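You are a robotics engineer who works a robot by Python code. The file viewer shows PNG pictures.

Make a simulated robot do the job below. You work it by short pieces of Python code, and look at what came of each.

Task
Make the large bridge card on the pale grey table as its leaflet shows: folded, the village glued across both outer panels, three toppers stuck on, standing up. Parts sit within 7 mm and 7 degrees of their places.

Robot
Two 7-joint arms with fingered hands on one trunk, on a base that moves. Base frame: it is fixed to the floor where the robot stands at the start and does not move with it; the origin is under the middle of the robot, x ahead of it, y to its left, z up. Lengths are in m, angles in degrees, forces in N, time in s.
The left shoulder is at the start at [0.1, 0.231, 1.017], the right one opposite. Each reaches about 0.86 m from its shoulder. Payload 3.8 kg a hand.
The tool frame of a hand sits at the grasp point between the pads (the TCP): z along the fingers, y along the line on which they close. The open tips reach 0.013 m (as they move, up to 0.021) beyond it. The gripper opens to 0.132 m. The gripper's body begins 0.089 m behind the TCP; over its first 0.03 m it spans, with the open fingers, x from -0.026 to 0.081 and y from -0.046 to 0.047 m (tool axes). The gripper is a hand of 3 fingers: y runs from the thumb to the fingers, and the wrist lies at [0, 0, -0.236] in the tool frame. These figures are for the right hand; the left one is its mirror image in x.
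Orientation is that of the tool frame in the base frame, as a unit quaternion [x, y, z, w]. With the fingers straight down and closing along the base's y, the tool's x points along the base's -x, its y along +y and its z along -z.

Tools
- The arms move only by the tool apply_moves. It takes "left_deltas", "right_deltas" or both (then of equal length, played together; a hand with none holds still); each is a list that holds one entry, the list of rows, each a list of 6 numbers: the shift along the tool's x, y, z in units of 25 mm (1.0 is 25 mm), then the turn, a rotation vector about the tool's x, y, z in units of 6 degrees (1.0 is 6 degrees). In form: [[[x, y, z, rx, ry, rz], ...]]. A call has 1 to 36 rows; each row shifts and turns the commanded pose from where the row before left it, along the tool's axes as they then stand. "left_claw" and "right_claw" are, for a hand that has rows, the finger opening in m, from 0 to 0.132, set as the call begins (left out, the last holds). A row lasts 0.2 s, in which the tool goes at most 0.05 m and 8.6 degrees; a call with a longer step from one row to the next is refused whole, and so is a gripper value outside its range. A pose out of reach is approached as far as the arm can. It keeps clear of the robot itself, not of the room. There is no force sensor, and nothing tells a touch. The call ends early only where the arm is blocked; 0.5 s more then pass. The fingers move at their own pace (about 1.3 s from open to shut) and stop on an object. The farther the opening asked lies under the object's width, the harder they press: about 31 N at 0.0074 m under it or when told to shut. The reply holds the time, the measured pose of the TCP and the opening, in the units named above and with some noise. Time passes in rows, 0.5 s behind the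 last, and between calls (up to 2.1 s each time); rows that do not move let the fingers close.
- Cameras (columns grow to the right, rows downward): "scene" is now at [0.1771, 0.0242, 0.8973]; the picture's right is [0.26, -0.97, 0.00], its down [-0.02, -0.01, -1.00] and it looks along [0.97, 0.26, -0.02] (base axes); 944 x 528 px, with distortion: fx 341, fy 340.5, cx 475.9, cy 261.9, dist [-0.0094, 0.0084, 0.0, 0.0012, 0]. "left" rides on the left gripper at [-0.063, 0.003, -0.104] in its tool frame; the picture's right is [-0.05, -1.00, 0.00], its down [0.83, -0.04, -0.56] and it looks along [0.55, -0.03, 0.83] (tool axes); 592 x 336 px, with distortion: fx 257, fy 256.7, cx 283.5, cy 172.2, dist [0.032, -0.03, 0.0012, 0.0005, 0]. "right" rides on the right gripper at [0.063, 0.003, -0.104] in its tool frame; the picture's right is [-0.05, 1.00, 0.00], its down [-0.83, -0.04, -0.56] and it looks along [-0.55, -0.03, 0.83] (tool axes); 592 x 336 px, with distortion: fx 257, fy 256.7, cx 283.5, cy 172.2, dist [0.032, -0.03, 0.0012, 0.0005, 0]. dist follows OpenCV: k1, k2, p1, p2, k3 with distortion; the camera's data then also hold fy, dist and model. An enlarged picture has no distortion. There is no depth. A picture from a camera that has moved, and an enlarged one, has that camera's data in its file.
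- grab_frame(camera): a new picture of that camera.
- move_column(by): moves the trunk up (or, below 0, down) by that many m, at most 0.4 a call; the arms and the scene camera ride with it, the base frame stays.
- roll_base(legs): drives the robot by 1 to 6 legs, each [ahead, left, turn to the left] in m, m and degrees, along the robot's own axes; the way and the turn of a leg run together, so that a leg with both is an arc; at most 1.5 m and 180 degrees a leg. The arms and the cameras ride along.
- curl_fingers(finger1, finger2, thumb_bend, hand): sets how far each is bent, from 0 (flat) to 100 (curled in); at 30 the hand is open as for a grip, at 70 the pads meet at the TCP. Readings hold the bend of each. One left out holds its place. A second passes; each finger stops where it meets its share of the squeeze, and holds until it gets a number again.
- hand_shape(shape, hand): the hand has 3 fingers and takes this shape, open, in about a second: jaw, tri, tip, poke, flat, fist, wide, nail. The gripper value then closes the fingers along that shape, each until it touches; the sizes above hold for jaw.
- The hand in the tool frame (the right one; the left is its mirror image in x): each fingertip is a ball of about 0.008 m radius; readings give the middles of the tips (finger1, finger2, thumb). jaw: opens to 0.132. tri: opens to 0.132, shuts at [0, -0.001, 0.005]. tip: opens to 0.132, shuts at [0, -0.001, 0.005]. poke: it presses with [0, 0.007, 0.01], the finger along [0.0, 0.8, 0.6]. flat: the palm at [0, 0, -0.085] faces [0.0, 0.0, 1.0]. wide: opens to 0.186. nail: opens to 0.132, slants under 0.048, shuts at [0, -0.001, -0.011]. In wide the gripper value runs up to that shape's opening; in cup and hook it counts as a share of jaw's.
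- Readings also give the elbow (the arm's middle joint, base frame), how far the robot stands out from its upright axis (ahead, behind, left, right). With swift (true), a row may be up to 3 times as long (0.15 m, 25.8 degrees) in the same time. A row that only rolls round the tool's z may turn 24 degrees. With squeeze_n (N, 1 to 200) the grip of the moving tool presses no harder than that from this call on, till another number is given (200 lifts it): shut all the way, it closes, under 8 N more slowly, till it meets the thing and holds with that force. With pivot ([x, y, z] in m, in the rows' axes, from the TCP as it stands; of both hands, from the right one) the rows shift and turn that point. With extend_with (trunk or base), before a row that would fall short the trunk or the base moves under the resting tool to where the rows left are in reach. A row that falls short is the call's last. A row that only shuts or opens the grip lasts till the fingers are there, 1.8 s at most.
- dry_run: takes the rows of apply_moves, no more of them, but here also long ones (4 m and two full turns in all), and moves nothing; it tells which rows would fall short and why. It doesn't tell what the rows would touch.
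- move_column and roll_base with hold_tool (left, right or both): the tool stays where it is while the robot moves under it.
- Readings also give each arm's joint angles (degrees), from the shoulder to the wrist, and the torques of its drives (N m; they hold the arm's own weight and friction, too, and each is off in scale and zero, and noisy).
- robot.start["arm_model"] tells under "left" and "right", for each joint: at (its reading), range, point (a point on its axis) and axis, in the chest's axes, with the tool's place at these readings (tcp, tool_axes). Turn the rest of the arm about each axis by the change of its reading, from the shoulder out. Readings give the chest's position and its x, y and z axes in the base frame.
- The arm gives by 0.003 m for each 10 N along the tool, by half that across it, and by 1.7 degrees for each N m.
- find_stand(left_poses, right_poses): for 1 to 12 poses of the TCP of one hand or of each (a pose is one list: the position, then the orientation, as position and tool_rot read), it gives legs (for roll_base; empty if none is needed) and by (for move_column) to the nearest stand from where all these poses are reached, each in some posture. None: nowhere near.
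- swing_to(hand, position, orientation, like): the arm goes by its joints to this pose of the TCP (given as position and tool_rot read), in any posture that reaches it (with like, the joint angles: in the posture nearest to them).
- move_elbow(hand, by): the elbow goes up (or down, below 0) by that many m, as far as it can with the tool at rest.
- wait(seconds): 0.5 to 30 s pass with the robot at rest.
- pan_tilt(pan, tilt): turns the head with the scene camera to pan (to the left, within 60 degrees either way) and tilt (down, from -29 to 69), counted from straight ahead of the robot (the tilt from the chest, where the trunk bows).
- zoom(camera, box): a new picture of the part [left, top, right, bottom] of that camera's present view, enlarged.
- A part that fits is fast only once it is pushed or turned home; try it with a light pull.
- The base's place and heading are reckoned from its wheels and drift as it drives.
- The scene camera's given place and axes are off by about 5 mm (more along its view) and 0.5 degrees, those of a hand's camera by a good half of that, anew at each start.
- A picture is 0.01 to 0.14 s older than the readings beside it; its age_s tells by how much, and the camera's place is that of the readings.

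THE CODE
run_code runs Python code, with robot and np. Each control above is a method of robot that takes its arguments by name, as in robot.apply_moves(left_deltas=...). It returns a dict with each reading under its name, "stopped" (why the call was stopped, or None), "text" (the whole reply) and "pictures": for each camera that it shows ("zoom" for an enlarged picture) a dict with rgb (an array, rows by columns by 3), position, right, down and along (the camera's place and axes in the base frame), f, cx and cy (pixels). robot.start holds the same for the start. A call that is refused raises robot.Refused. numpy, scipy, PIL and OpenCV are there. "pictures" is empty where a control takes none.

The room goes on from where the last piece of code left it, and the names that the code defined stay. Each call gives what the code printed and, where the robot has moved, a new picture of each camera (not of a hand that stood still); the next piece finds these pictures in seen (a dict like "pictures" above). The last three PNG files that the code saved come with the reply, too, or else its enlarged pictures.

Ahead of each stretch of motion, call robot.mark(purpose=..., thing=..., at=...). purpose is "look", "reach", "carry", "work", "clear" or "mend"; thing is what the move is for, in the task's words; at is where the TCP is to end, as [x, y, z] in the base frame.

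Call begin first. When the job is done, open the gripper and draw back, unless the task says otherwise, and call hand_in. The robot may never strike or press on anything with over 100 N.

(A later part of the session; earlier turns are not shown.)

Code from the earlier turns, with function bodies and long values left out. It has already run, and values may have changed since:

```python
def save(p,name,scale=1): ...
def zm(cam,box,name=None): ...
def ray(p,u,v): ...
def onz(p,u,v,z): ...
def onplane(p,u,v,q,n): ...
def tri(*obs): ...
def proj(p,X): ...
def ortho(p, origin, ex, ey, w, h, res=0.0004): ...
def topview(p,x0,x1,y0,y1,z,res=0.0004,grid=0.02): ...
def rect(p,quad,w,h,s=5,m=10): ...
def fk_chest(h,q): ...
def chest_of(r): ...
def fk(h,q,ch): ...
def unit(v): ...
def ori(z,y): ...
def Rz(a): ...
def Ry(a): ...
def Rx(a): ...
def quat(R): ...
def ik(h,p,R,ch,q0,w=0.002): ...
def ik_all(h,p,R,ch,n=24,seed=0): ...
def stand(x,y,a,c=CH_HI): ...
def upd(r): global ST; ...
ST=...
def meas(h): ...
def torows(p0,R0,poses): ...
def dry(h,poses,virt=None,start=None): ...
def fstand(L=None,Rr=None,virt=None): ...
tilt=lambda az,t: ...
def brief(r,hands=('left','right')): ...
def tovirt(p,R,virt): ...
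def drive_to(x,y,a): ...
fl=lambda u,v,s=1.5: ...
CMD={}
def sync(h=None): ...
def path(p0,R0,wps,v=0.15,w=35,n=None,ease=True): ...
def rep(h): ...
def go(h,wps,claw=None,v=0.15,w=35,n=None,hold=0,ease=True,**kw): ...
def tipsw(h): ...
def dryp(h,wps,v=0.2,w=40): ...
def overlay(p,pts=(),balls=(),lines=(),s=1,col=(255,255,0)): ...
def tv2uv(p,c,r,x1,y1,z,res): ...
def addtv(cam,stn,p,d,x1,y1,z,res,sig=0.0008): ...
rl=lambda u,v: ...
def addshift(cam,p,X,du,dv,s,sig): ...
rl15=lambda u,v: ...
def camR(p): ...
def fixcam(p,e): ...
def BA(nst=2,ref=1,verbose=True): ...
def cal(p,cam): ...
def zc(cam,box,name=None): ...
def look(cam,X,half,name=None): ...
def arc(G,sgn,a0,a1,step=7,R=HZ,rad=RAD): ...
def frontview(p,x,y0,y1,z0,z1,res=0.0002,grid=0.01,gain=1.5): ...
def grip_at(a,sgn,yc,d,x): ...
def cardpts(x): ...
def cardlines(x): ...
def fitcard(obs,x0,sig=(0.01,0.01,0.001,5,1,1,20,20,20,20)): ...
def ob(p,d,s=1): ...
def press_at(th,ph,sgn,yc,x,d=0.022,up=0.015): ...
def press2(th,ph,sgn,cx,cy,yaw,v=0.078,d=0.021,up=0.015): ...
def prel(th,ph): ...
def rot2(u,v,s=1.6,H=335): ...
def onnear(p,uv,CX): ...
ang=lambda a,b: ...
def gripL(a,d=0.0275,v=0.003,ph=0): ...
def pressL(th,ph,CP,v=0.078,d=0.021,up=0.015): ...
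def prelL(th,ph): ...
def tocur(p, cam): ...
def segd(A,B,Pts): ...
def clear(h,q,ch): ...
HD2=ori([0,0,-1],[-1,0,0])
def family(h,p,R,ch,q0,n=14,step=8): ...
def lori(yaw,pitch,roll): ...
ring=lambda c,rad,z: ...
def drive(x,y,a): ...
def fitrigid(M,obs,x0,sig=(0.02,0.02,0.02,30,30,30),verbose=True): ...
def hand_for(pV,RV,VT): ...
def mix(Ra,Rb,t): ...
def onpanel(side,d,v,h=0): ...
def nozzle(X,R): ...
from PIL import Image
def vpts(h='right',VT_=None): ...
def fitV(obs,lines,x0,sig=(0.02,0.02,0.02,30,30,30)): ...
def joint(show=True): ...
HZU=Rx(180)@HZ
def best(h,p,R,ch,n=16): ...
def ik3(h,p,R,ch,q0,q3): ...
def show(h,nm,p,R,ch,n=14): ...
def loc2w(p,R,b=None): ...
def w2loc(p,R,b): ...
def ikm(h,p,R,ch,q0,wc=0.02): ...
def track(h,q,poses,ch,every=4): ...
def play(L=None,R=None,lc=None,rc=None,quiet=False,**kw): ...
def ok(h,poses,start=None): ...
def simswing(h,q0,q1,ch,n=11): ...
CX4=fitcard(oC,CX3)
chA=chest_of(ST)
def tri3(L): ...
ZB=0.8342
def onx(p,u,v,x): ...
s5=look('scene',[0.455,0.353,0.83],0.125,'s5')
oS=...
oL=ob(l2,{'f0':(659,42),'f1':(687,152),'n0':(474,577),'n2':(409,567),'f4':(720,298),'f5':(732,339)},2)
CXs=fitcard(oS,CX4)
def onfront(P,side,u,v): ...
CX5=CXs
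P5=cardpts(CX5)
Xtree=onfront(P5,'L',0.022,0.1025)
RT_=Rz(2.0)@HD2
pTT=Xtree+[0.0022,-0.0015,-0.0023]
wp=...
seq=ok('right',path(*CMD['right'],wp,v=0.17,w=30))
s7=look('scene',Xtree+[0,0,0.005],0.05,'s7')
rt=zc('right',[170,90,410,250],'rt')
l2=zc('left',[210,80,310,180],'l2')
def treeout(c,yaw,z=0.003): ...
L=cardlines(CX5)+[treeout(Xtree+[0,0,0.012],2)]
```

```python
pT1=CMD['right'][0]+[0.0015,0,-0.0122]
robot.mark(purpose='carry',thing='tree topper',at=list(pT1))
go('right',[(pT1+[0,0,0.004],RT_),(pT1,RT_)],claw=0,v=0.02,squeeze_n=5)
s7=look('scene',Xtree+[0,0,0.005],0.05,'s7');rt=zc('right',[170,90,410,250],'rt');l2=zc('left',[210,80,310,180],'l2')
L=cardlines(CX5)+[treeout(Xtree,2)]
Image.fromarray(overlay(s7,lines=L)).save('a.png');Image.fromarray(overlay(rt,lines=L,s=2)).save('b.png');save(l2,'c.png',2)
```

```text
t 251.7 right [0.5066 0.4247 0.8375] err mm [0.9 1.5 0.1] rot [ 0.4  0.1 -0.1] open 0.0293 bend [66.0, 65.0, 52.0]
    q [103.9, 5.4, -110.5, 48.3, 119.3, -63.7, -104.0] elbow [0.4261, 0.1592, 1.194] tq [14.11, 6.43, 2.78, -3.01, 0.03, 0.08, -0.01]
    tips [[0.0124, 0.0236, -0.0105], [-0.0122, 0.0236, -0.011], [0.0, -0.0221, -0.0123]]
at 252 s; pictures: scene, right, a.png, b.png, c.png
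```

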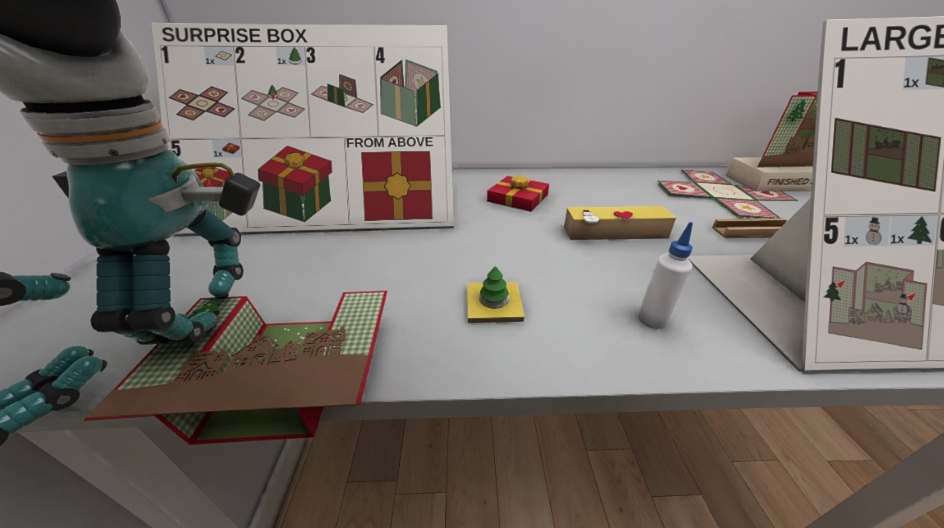

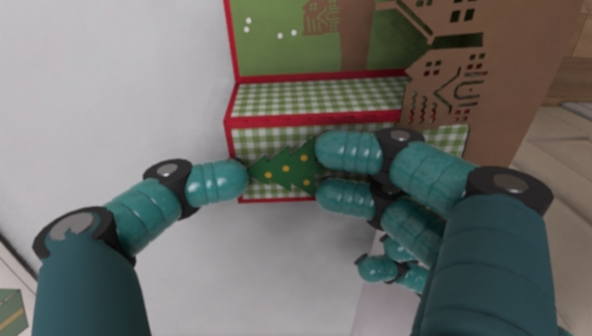

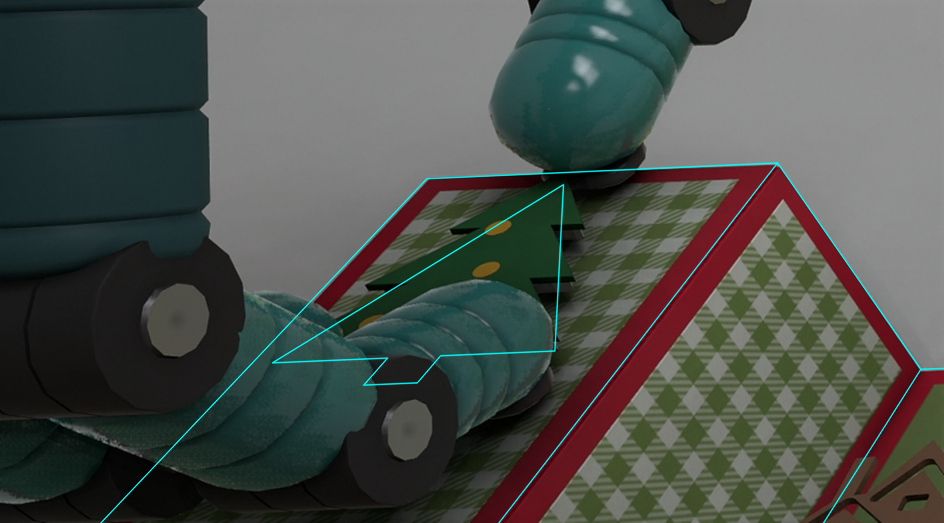

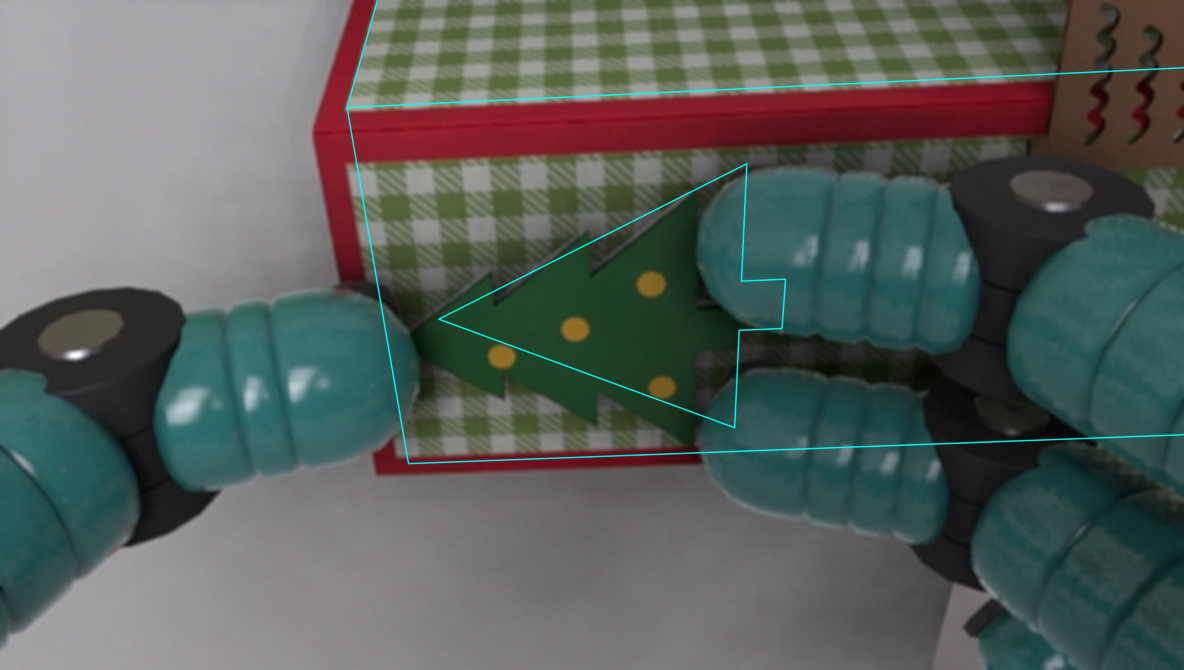

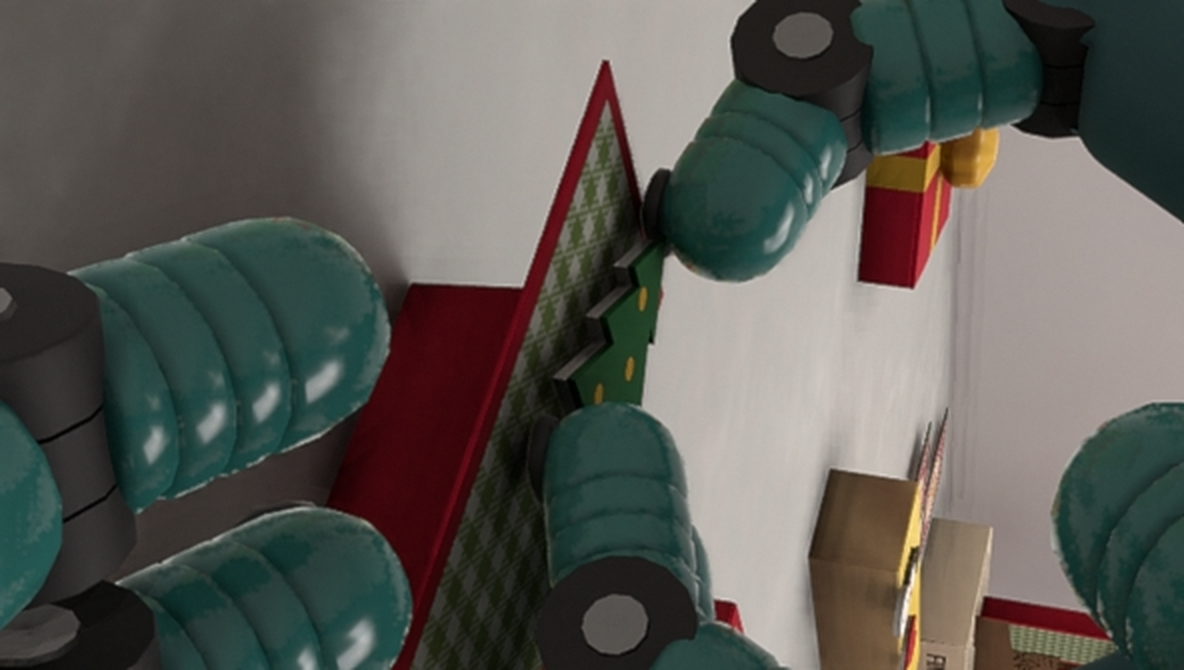

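```python
pT2=pT1+[-0.0004,0,-0.0013]
robot.mark(purpose='carry',thing='tree topper',at=list(pT2))
play(R=[(pT2,RT_)]*2,rc=0,squeeze_n=5,quiet=True)
la=zc('left',[210,80,310,180],'la');sa=look('scene',[0.455,0.353,0.83],0.125,'sa')
robot.mark(purpose='clear',thing='tree topper',at=list(pT2+[0,0,0.03]))
play(R=[(pT2,RT_)]*3+[(pT2+[0,0,h],RT_) for h in (0.002,0.008,0.018,0.028)],rc=0.042)
s7=look('scene',Xtree+[0,0,0.005],0.05,'s7');rt=zc('right',[170,60,410,220],'rt')
Image.fromarray(overlay(s7,lines=L)).save('a.png');save(rt,'b.png',2);Image.fromarray(overlay(sa,lines=L)).save('c.png')
```

```text
t 255.0 right [0.5056 0.4252 0.8657] err mm [0.3 2.  1.6] rot [ 0.3  0.  -0.1] open 0.0406 bend [61.0, 61.0, 43.0]
    q [107.3, 7.2, -110.5, 51.4, 121.3, -64.5, -103.2] elbow [0.4285, 0.1582, 1.2161] tq [14.32, 7.05, 3.24, -3.12, 0.13, -0.15, -0.03]
    tips [[0.0121, 0.0283, -0.0108], [-0.0117, 0.0287, -0.0107], [0.0002, -0.0305, -0.0124]]
at 255 s; pictures: scene, right, a.png, b.png, c.png
```

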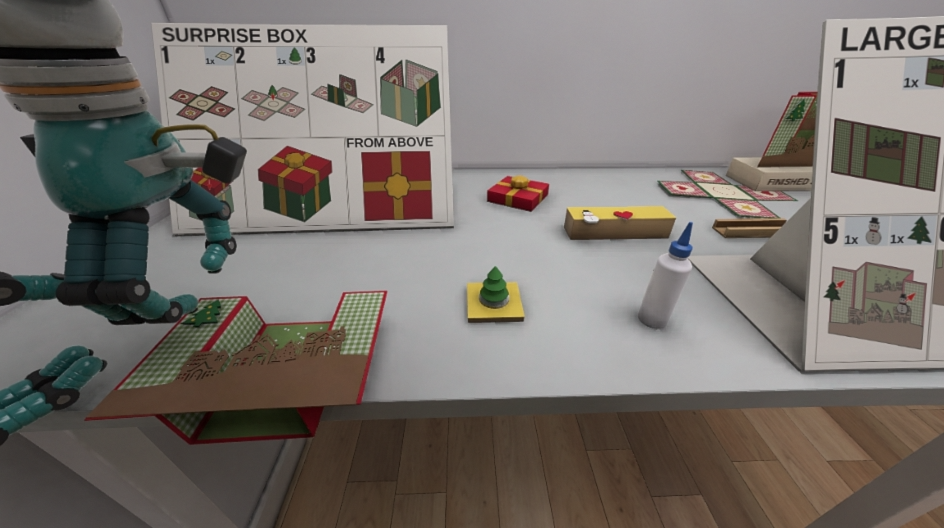

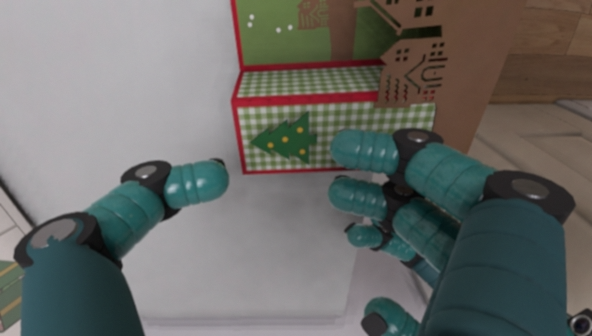

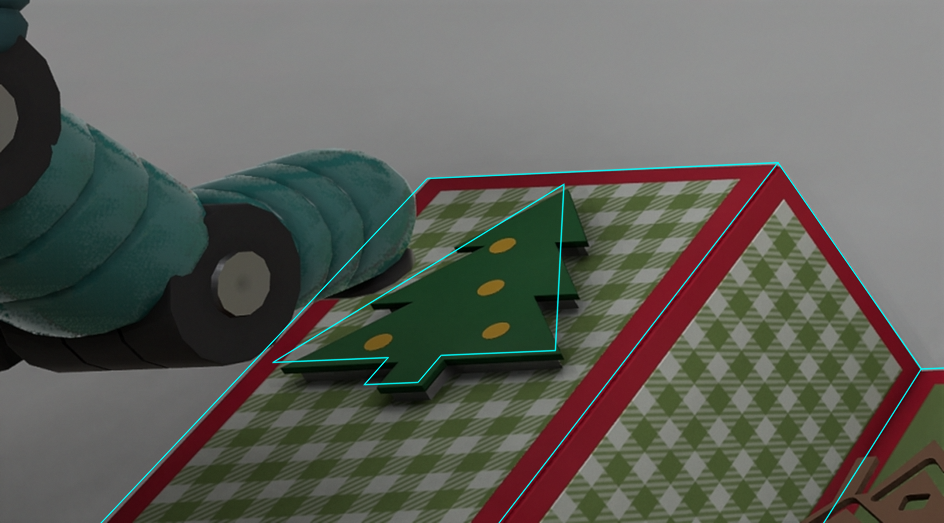

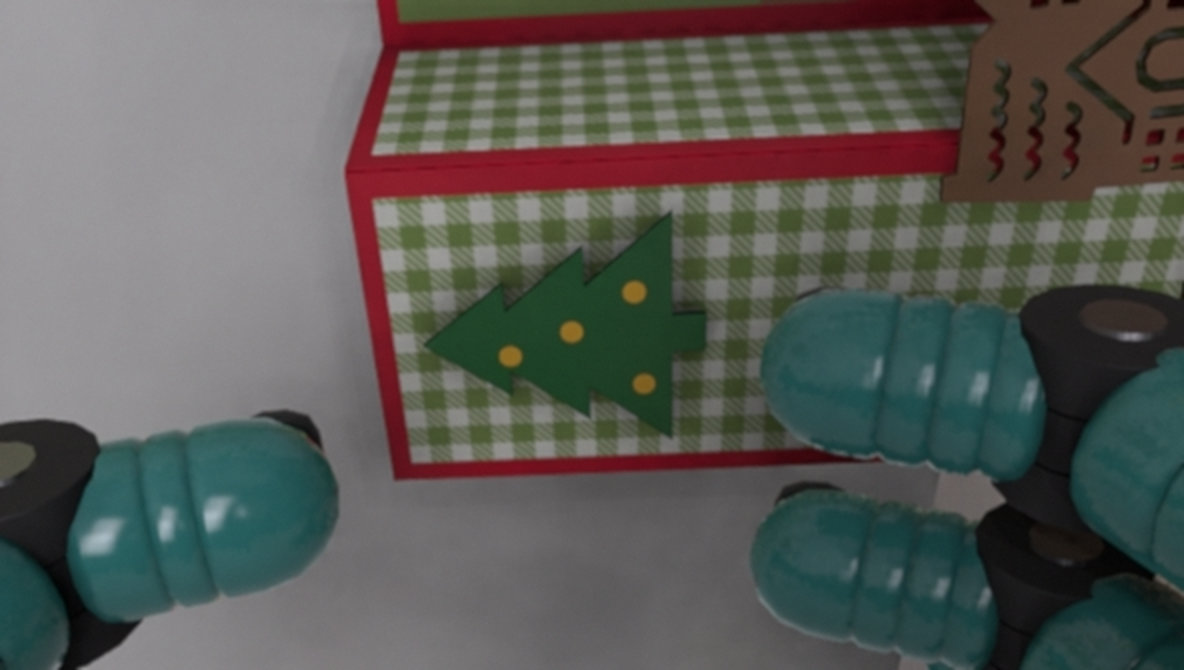

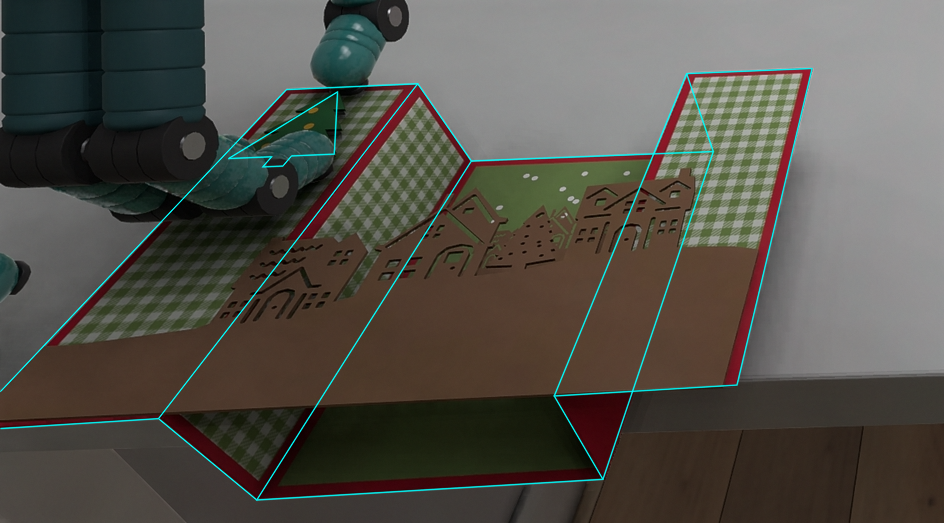

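```python
prr=cal(robot.grab_frame(camera='right')['pictures']['right'],'right');pc,Rc=meas('right')
def intool(u,v,x):
    X=onplane(prr,u,v,pc+Rc[:,0]*x,Rc[:,0]);return (Rc.T@(X-pc)).round(4)
for nm,uv in {'closed big':(408,167),'closed small':(340,129),'0.03 big':(453,172),'0.03 small':(378,127),'0.0255 big':(447,171),'closed big outer':(443,172),'0.03 big outer':(494,181)}.items():
    print(nm,intool(*uv,0.022 if 'big' in nm else 0.020))
```

```text
closed big [ 0.022   0.0343 -0.0421]
closed small [ 0.02    0.0223 -0.0112]
0.03 big [ 0.022   0.0442 -0.0452]
0.03 small [ 0.02    0.0363 -0.011 ]
0.0255 big [ 0.022   0.043  -0.0447]
closed big outer [ 0.022   0.0418 -0.0451]
0.03 big outer [ 0.022   0.0514 -0.0497]
at 255 s; pictures: none, as the robot has not moved
```

```python
RTP=Rz(-48)@Ry(15)@HZU
Xp=onfront(P5,'L',0.0225,0.099)
pLP=Xp+np.array([-0.0045,0.005,0]);pLP[2]=0.8418;print(pLP)
pS=np.array([0.7028,0.0060,0.8327])
Rp=path(*CMD['right'],[(np.array([0.55,0.34,0.90]),RT_),(np.array([0.66,0.11,0.895]),HD2),(pS+[0,0.003,0.04],HD2),(pS+[0,0,0.015],HD2)],v=0.18,w=30)
Lp=[CMD['left']]*4+path(*CMD['left'],[(np.array([0.461,0.474,0.847]),Rz(-36)@Ry(15)@HZU),(pLP+[-0.008,0.010,0.0035],RTP),(pLP+[0,0,0.003],RTP)],v=0.05,w=18)
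print(len(Rp),len(Lp));ok('right',Rp);print(dry('left',Lp,start=CMD['left']))
```

```text
[0.494  0.429  0.8418]
16 15
every row is in reach
left fingertips at the last pose, as now bent (base frame): [[0.502, 0.439, 0.813], [0.484, 0.423, 0.812], [0.503, 0.419, 0.876]]
at 255 s; pictures: scene
```

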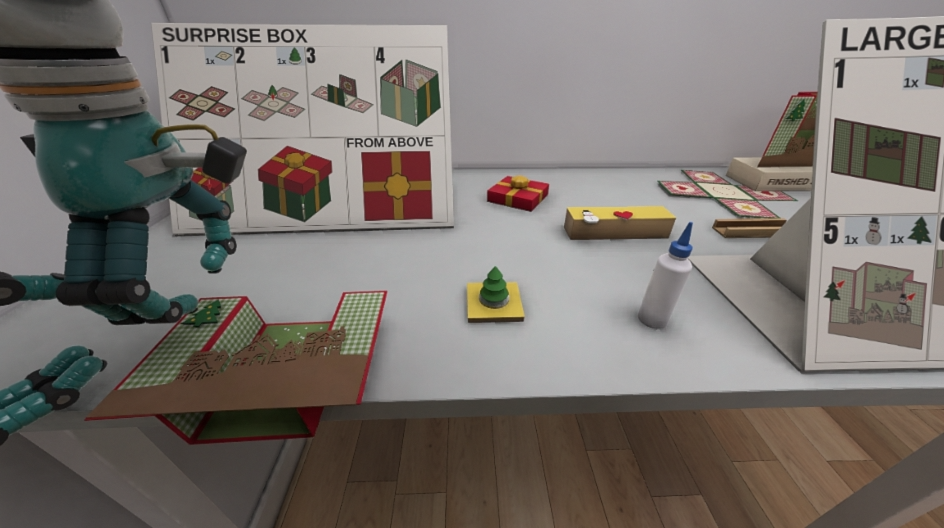

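```python
pE=np.array([0.464,0.471,0.8455]);RE=Rz(-38)@Ry(15)@HZU
Lp=[CMD['left']]*5+path(*CMD['left'],[(pE,RE)],v=0.04,w=15)
robot.mark(purpose='reach',thing='snowman topper; tree topper to press on',at=list(pS))
play(L=Lp,R=Rp,lc=0.02,rc=0.044)
l2=zc('left',[220,70,340,230],'l2');s7=look('scene',[0.475,0.445,0.835],0.06,'s7')
t2=look('scene',[0.70,0.0077,0.845],0.045,'t2')
Image.fromarray(overlay(l2,lines=L,balls=tipsw('left'),s=2)).save('a.png');Image.fromarray(overlay(s7,lines=L,balls=tipsw('left'))).save('b.png');Image.fromarray(overlay(t2,balls=tipsw('right'))).save('c.png')
print(tipsw('left'))
```

```text
t 258.7 left [0.4654 0.4718 0.8459] err mm [1.4 0.8 0.4] rot [0.2 0.1 0.2] open 0.0183 bend [64.0, 64.0, 64.0]
    q [13.5, 23.0, -0.2, 95.5, 88.4, -58.7, 111.9] elbow [0.0022, 0.5178, 0.8834] tq [8.43, 4.43, 1.94, 5.28, 0.72, 0.34, 0.05]
    tips [[-0.0122, 0.0176, 0.006], [0.0119, 0.0184, 0.0056], [0.0005, -0.0188, 0.0045]]
t 258.7 right [0.7035 0.0063 0.8471] err mm [ 0.7  0.3 -0.6] rot [0.3 0.3 0. ] open 0.042 bend [61.0, 61.0, 42.0]
    q [96.6, 62.1, -117.3, 72.2, 117.1, -56.4, -139.6] elbow [0.4971, -0.1427, 1.2383] tq [13.35, 6.57, 3.54, -2.24, 0.04, 0.09, 0.03]
    tips [[0.0107, 0.0297, -0.011], [-0.0118, 0.0302, -0.0108], [0.0001, -0.0314, -0.0123]]
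[[0.4738 0.4808 0.8274]
 [0.4586 0.4621 0.8266]
 [0.4724 0.4657 0.8629]]
at 259 s; pictures: scene, right, left, a.png, b.png, c.png
```

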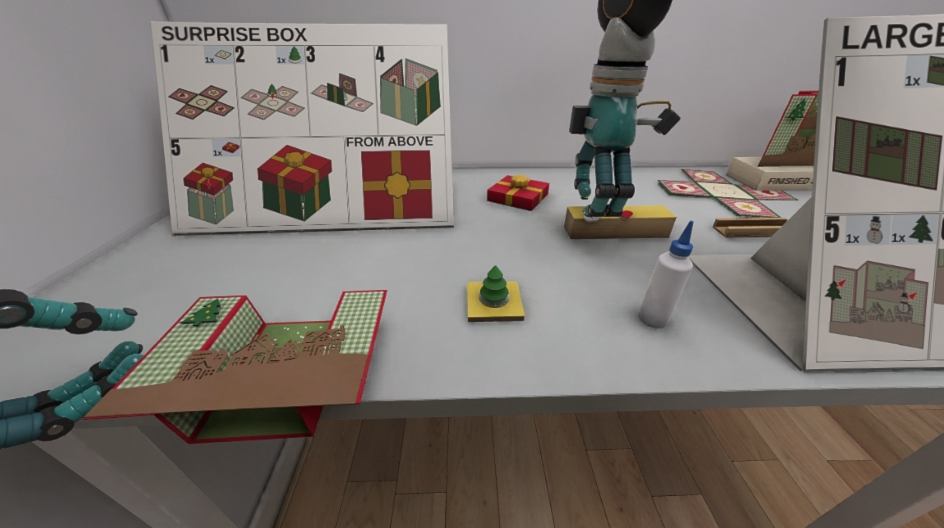

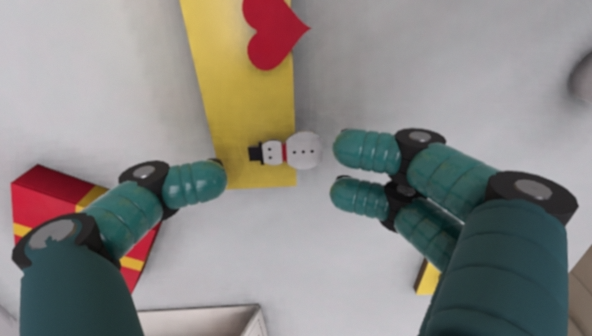

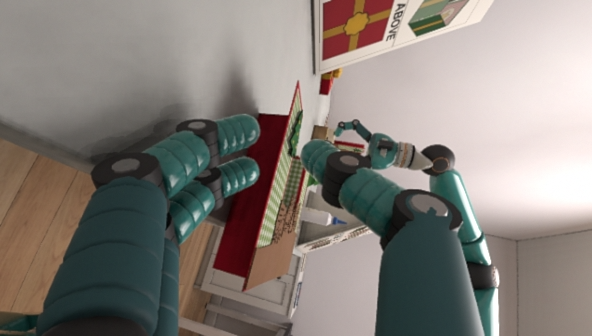

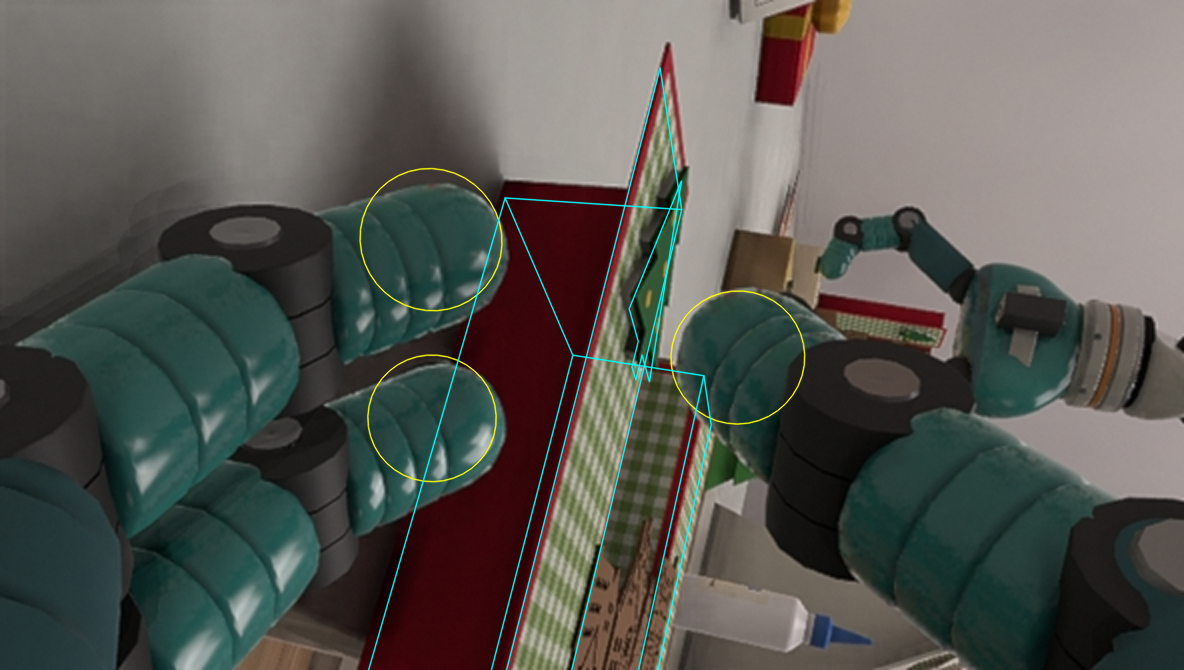

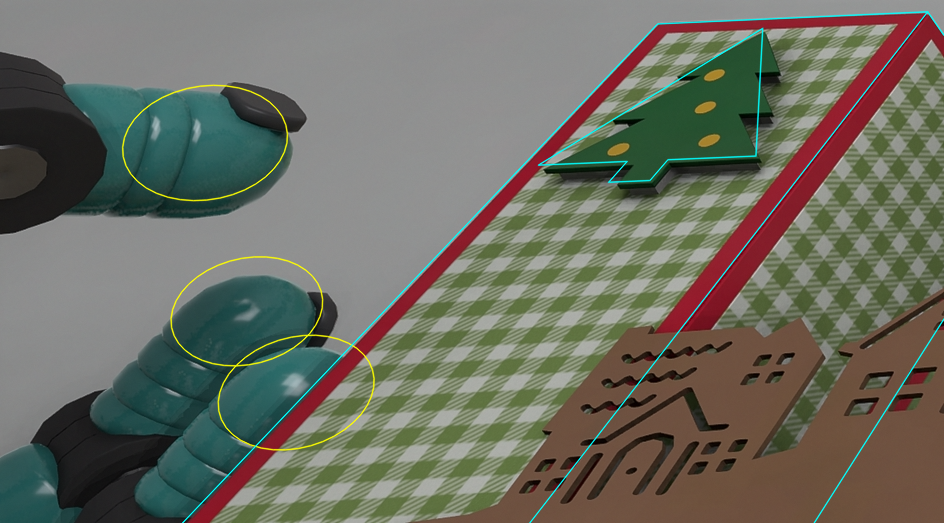

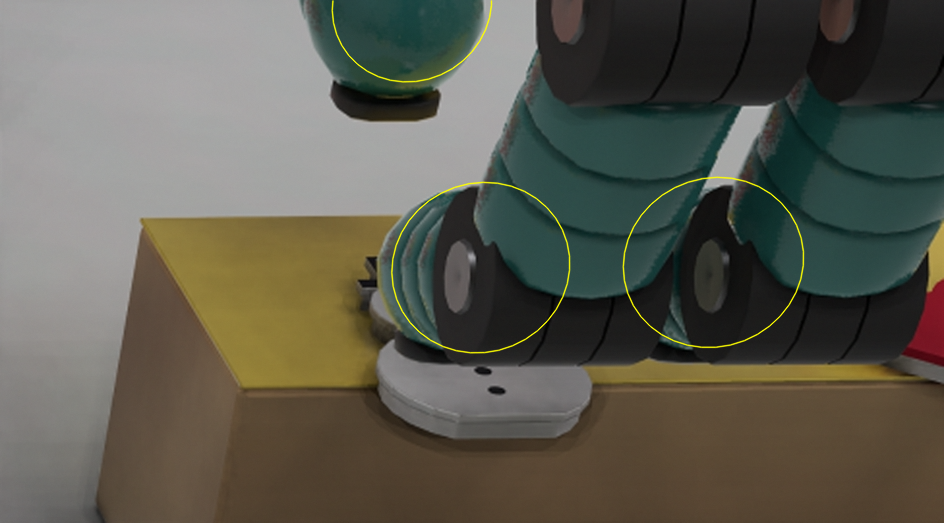

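```python
nx=meas('right')[0][0]+0.0314-0.004+0.0005
Xn=onx(t2,385,121,nx);print('thumb nail',Xn.round(4),'snowman bottom mid',onz(t2,508,421,0.8372).round(4))
pS2=CMD['right'][0]+[0,0.0077-Xn[1],ZB+0.0004-Xn[2]];print(pS2)
pLP[2]=0.843
Lp=path(*CMD['left'],[(pLP+[-0.008,0.010,0.0025],RTP),(pLP+[0,0,0.001],RTP)],v=0.05,w=18)
Rp=path(*CMD['right'],[(pS2+[0,0,0.005],HD2),(pS2,HD2)],v=0.02)
ok('left',Lp)
robot.mark(purpose='reach',thing='tree topper on its panel; snowman topper',at=list(pLP))
play(L=Lp,R=Rp,lc=0.02,rc=0.044)
s7=look('scene',Xtree,0.06,'s7');rt=zc('right',[190,100,400,240],'rt');l2=zc('left',[220,70,340,230],'l2')
Image.fromarray(overlay(s7,lines=L,balls=tipsw('left'))).save('a.png');save(rt,'b.png',2);save(l2,'c.png',2)
```

```text
thumb nail [0.7314 0.0078 0.8476] snowman bottom mid [0.6823 0.0083 0.8372]
[0.7028 0.0059 0.8347]
t 260.5 left [0.494  0.4287 0.8451] err mm [ 0.  -0.3  1.1] rot [ 0.2  0.1 -0. ] open 0.0183 bend [64.0, 64.0, 64.0]
    q [22.2, 21.4, -4.6, 86.2, 91.3, -64.3, 106.8] elbow [0.0502, 0.5189, 0.8939] tq [10.42, 3.69, 2.16, 5.56, 0.64, 0.34, 0.1]
    tips [[-0.0122, 0.0176, 0.006], [0.0119, 0.0184, 0.0056], [0.0005, -0.0188, 0.0045]]
t 260.5 right [0.7035 0.0065 0.8355] err mm [0.7 0.6 0.8] rot [ 0.3  0.3 -0.2] open 0.042 bend [61.0, 61.0, 42.0]
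    q [95.0, 61.4, -117.0, 71.4, 116.8, -55.4, -139.7] elbow [0.4949, -0.1404, 1.2307] tq [12.84, 6.25, 3.34, -2.33, 0.09, -0.05, 0.0]
    tips [[0.0107, 0.0297, -0.011], [-0.0118, 0.0302, -0.0108], [0.0001, -0.0314, -0.0123]]
at 261 s; pictures: scene, right, left, a.png, b.png, c.png
```

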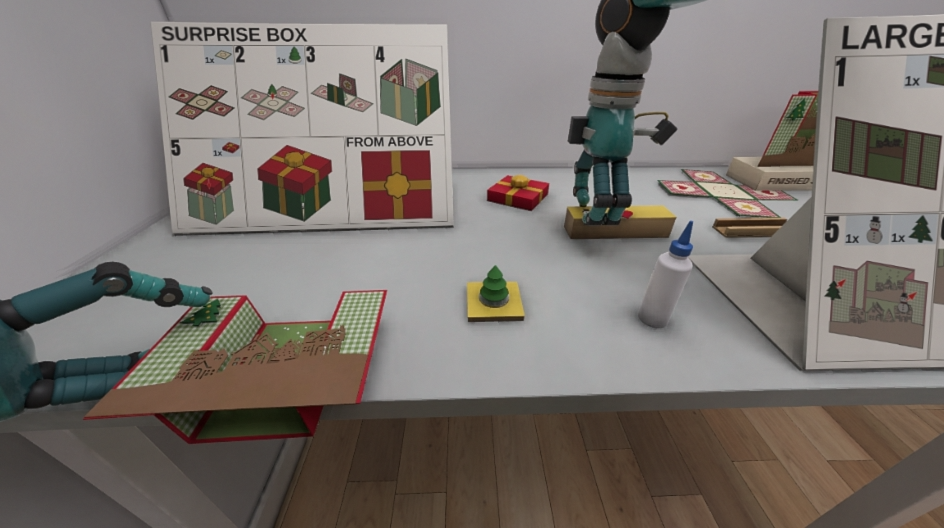

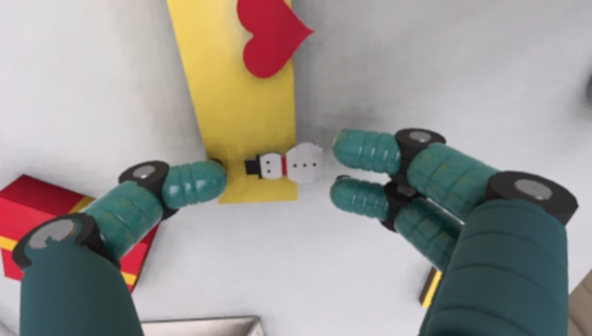

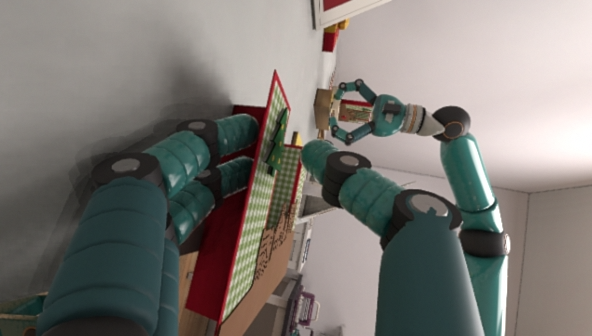

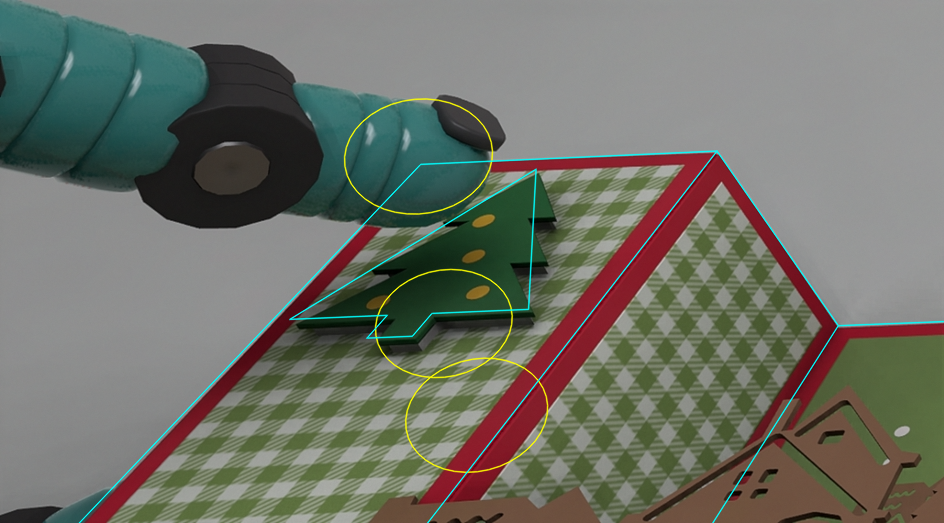

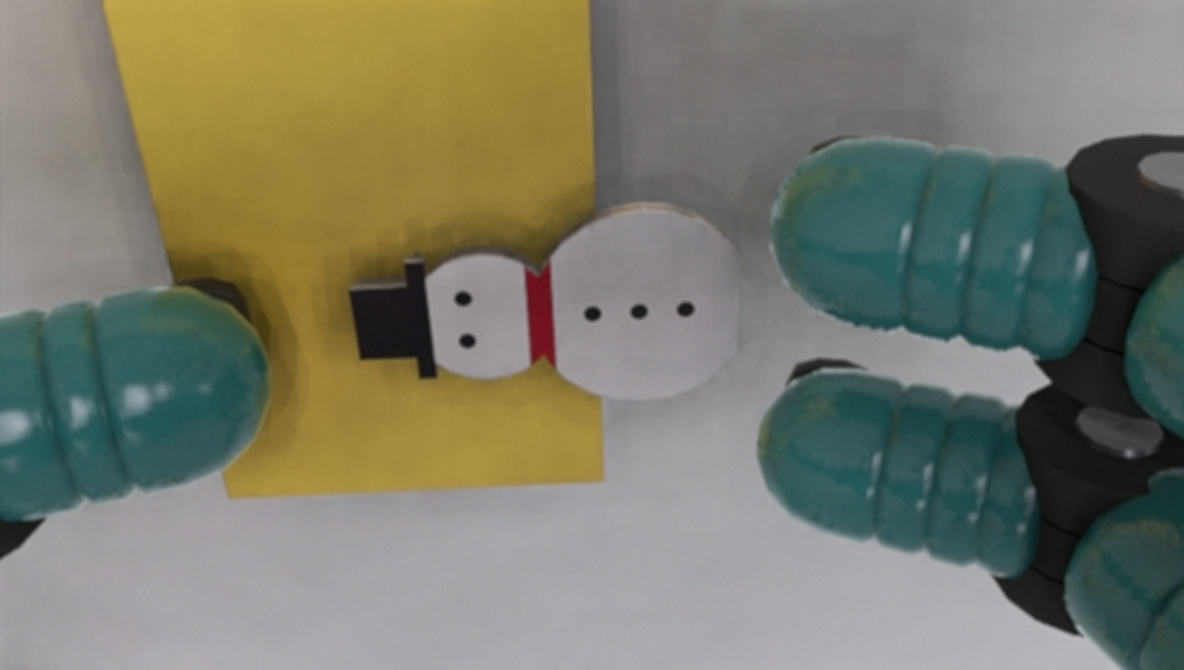

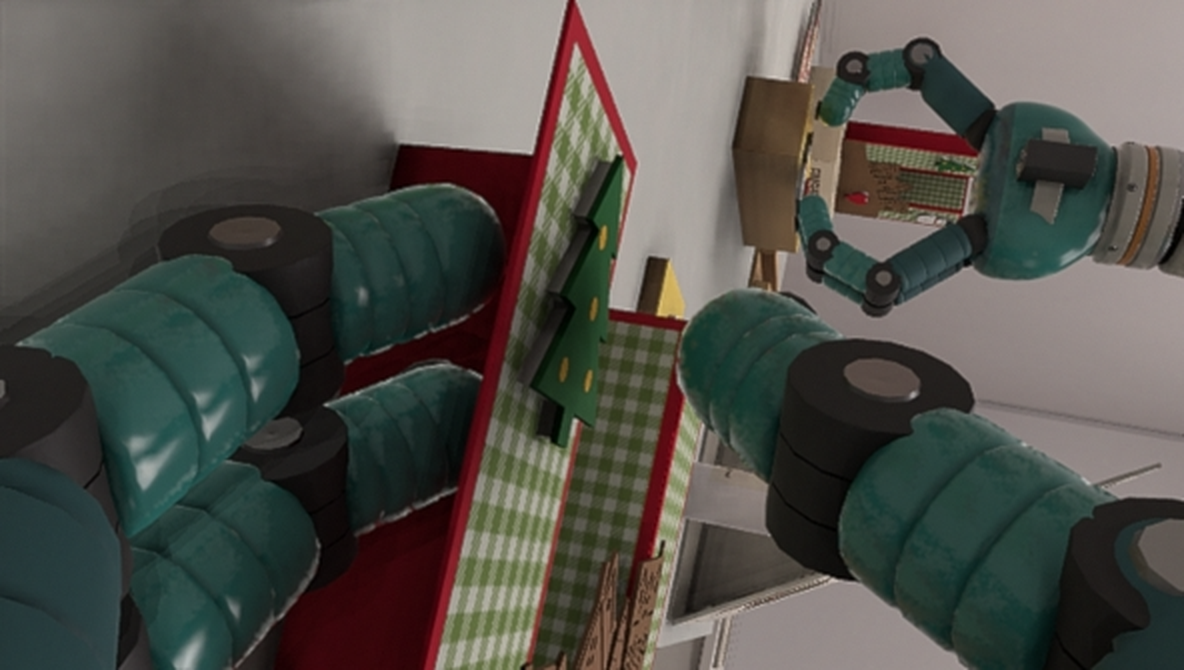

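```python
pS3=pS2+[-0.0003,-0.0005,-0.0019]
robot.mark(purpose='work',thing='press the tree topper on',at=list(pLP))
play(L=[(pLP,RTP)]*7,R=[(pS3,HD2)]*7,lc=0,rc=0.044,squeeze_n=5)
s7=look('scene',[0.47,0.37,0.835],0.11,'s7');t2=look('scene',[0.70,0.0077,0.84],0.045,'t2');l2=zc('left',[220,70,340,230],'l2')
Image.fromarray(overlay(s7,lines=L)).save('a.png');save(t2,'b.png');save(l2,'c.png',2)
```

```text
t 262.0 left [0.4941 0.4293 0.8422] err mm [ 0.1  0.3 -0.8] rot [ 0.2  0.1 -0. ] open 0.0001 bend [70.0, 70.0, 70.0]
    q [22.1, 21.4, -4.6, 86.0, 91.3, -64.2, 106.5] elbow [0.0554, 0.5195, 0.8918] tq [10.34, 3.62, 2.32, 5.56, 0.71, 0.25, 0.08]
    tips [[-0.0122, 0.0073, 0.0064], [0.0121, 0.008, 0.0053], [0.0, -0.01, 0.0036]]
t 262.0 right [0.7032 0.0051 0.8319] err mm [ 0.7 -0.3 -0.9] rot [ 0.3  0.3 -0.2] open 0.042 bend [61.0, 61.0, 42.0]
    q [94.8, 61.5, -117.0, 71.6, 116.6, -55.1, -139.6] elbow [0.4938, -0.1416, 1.2316] tq [13.17, 5.92, 3.43, -2.64, 0.12, 0.0, -0.01]
    tips [[0.0107, 0.0297, -0.011], [-0.0118, 0.0302, -0.0108], [0.0001, -0.0314, -0.0123]]
at 262 s; pictures: scene, left, a.png, b.png, c.png
```

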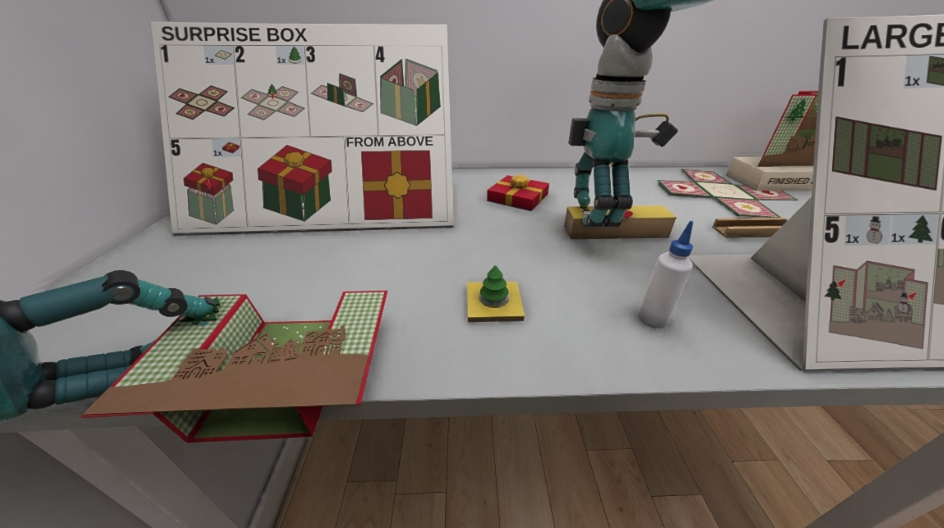

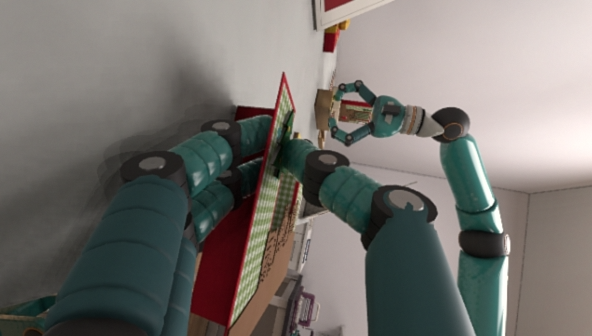

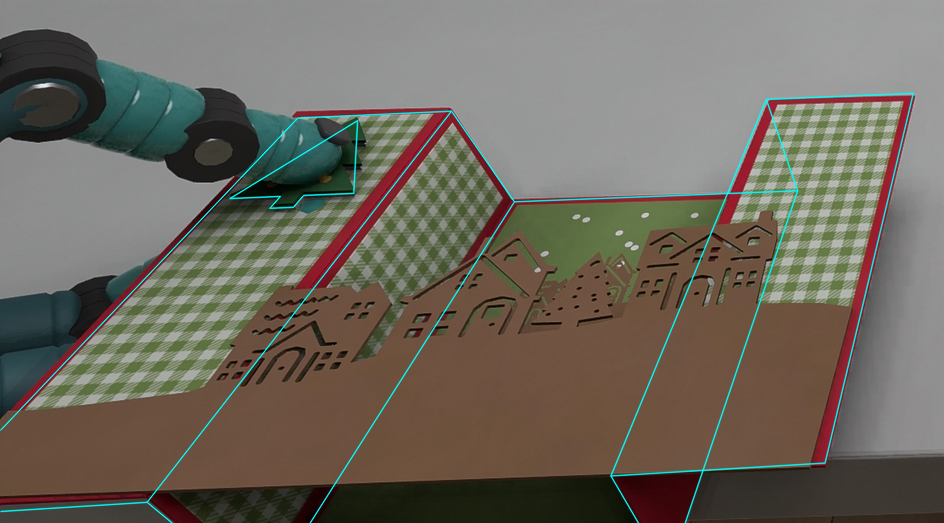

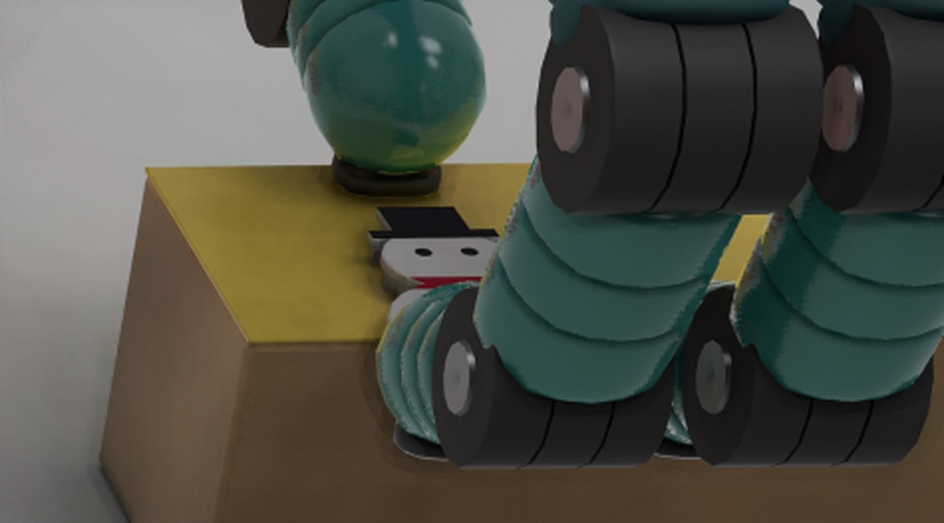

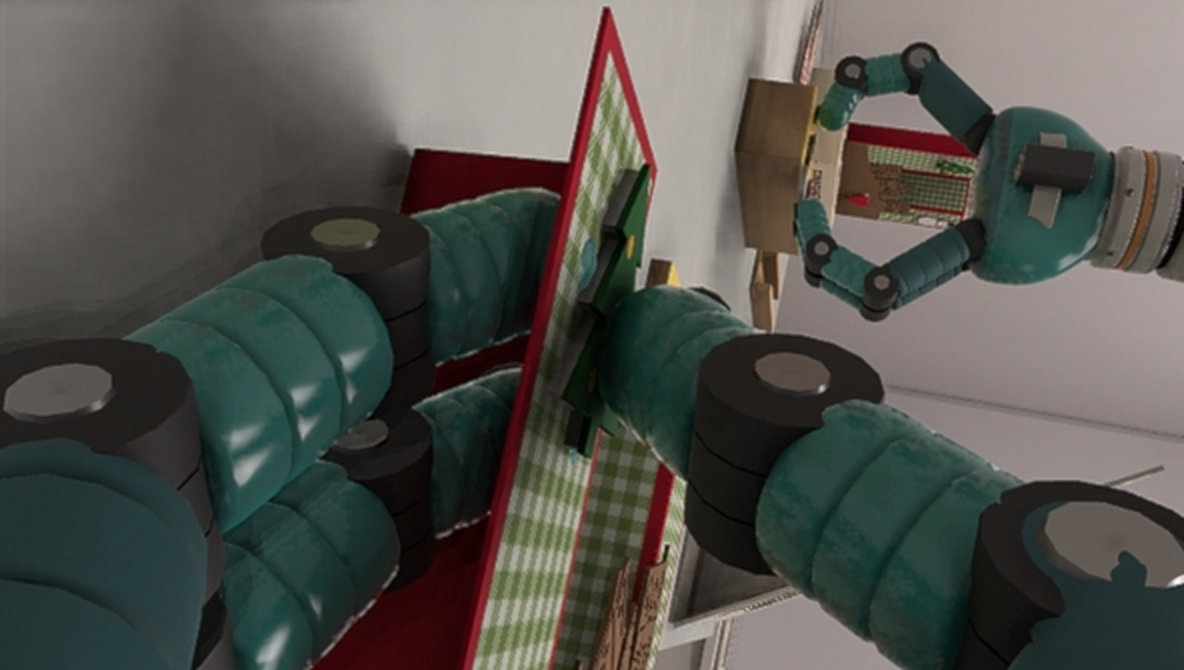

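```python
pLQ=pLP+Rz(2)@np.array([0,-0.005,0])
robot.mark(purpose='work',thing='press the tree topper on; grip the snowman topper',at=list(pLQ))
Lp=[(pLP,RTP)]*2+path(pLP,RTP,[(pLQ,RTP)],n=6)
play(L=Lp,R=[(pS3,HD2)]*8,lc=0,rc=0,squeeze_n=5)
s5=look('scene',[0.455,0.353,0.83],0.135,'s5');rt=zc('right',[190,100,400,240],'rt')
Image.fromarray(overlay(s5,lines=L)).save('a.png');save(rt,'b.png',2)
```

```text
t 265.0 left [0.4949 0.4233 0.8424] err mm [ 0.7 -0.7 -0.6] rot [ 0.2  0.1 -0. ] open 0.0001 bend [70.0, 70.0, 70.0]
    q [21.8, 21.0, -5.0, 86.8, 90.7, -63.8, 107.0] elbow [0.0525, 0.5181, 0.8924] tq [9.91, 3.25, 2.03, 5.65, 0.71, 0.29, 0.1]
    tips [[-0.0122, 0.0073, 0.0064], [0.0121, 0.008, 0.0053], [0.0, -0.01, 0.0036]]
t 265.0 right [0.7037 0.0055 0.8324] err mm [ 1.2  0.1 -0.4] rot [ 0.3  0.3 -0.2] open 0.026 bend [69.0, 67.0, 50.0]
    q [94.8, 61.4, -116.9, 71.5, 116.7, -55.2, -139.7] elbow [0.4938, -0.1416, 1.2316] tq [12.01, 5.8, 3.12, -2.29, 0.17, -0.16, -0.01]
    tips [[0.0119, 0.0187, -0.0111], [-0.0114, 0.022, -0.0104], [-0.0005, -0.0239, -0.0124]]
at 265 s; pictures: scene, right, left, a.png, b.png
```

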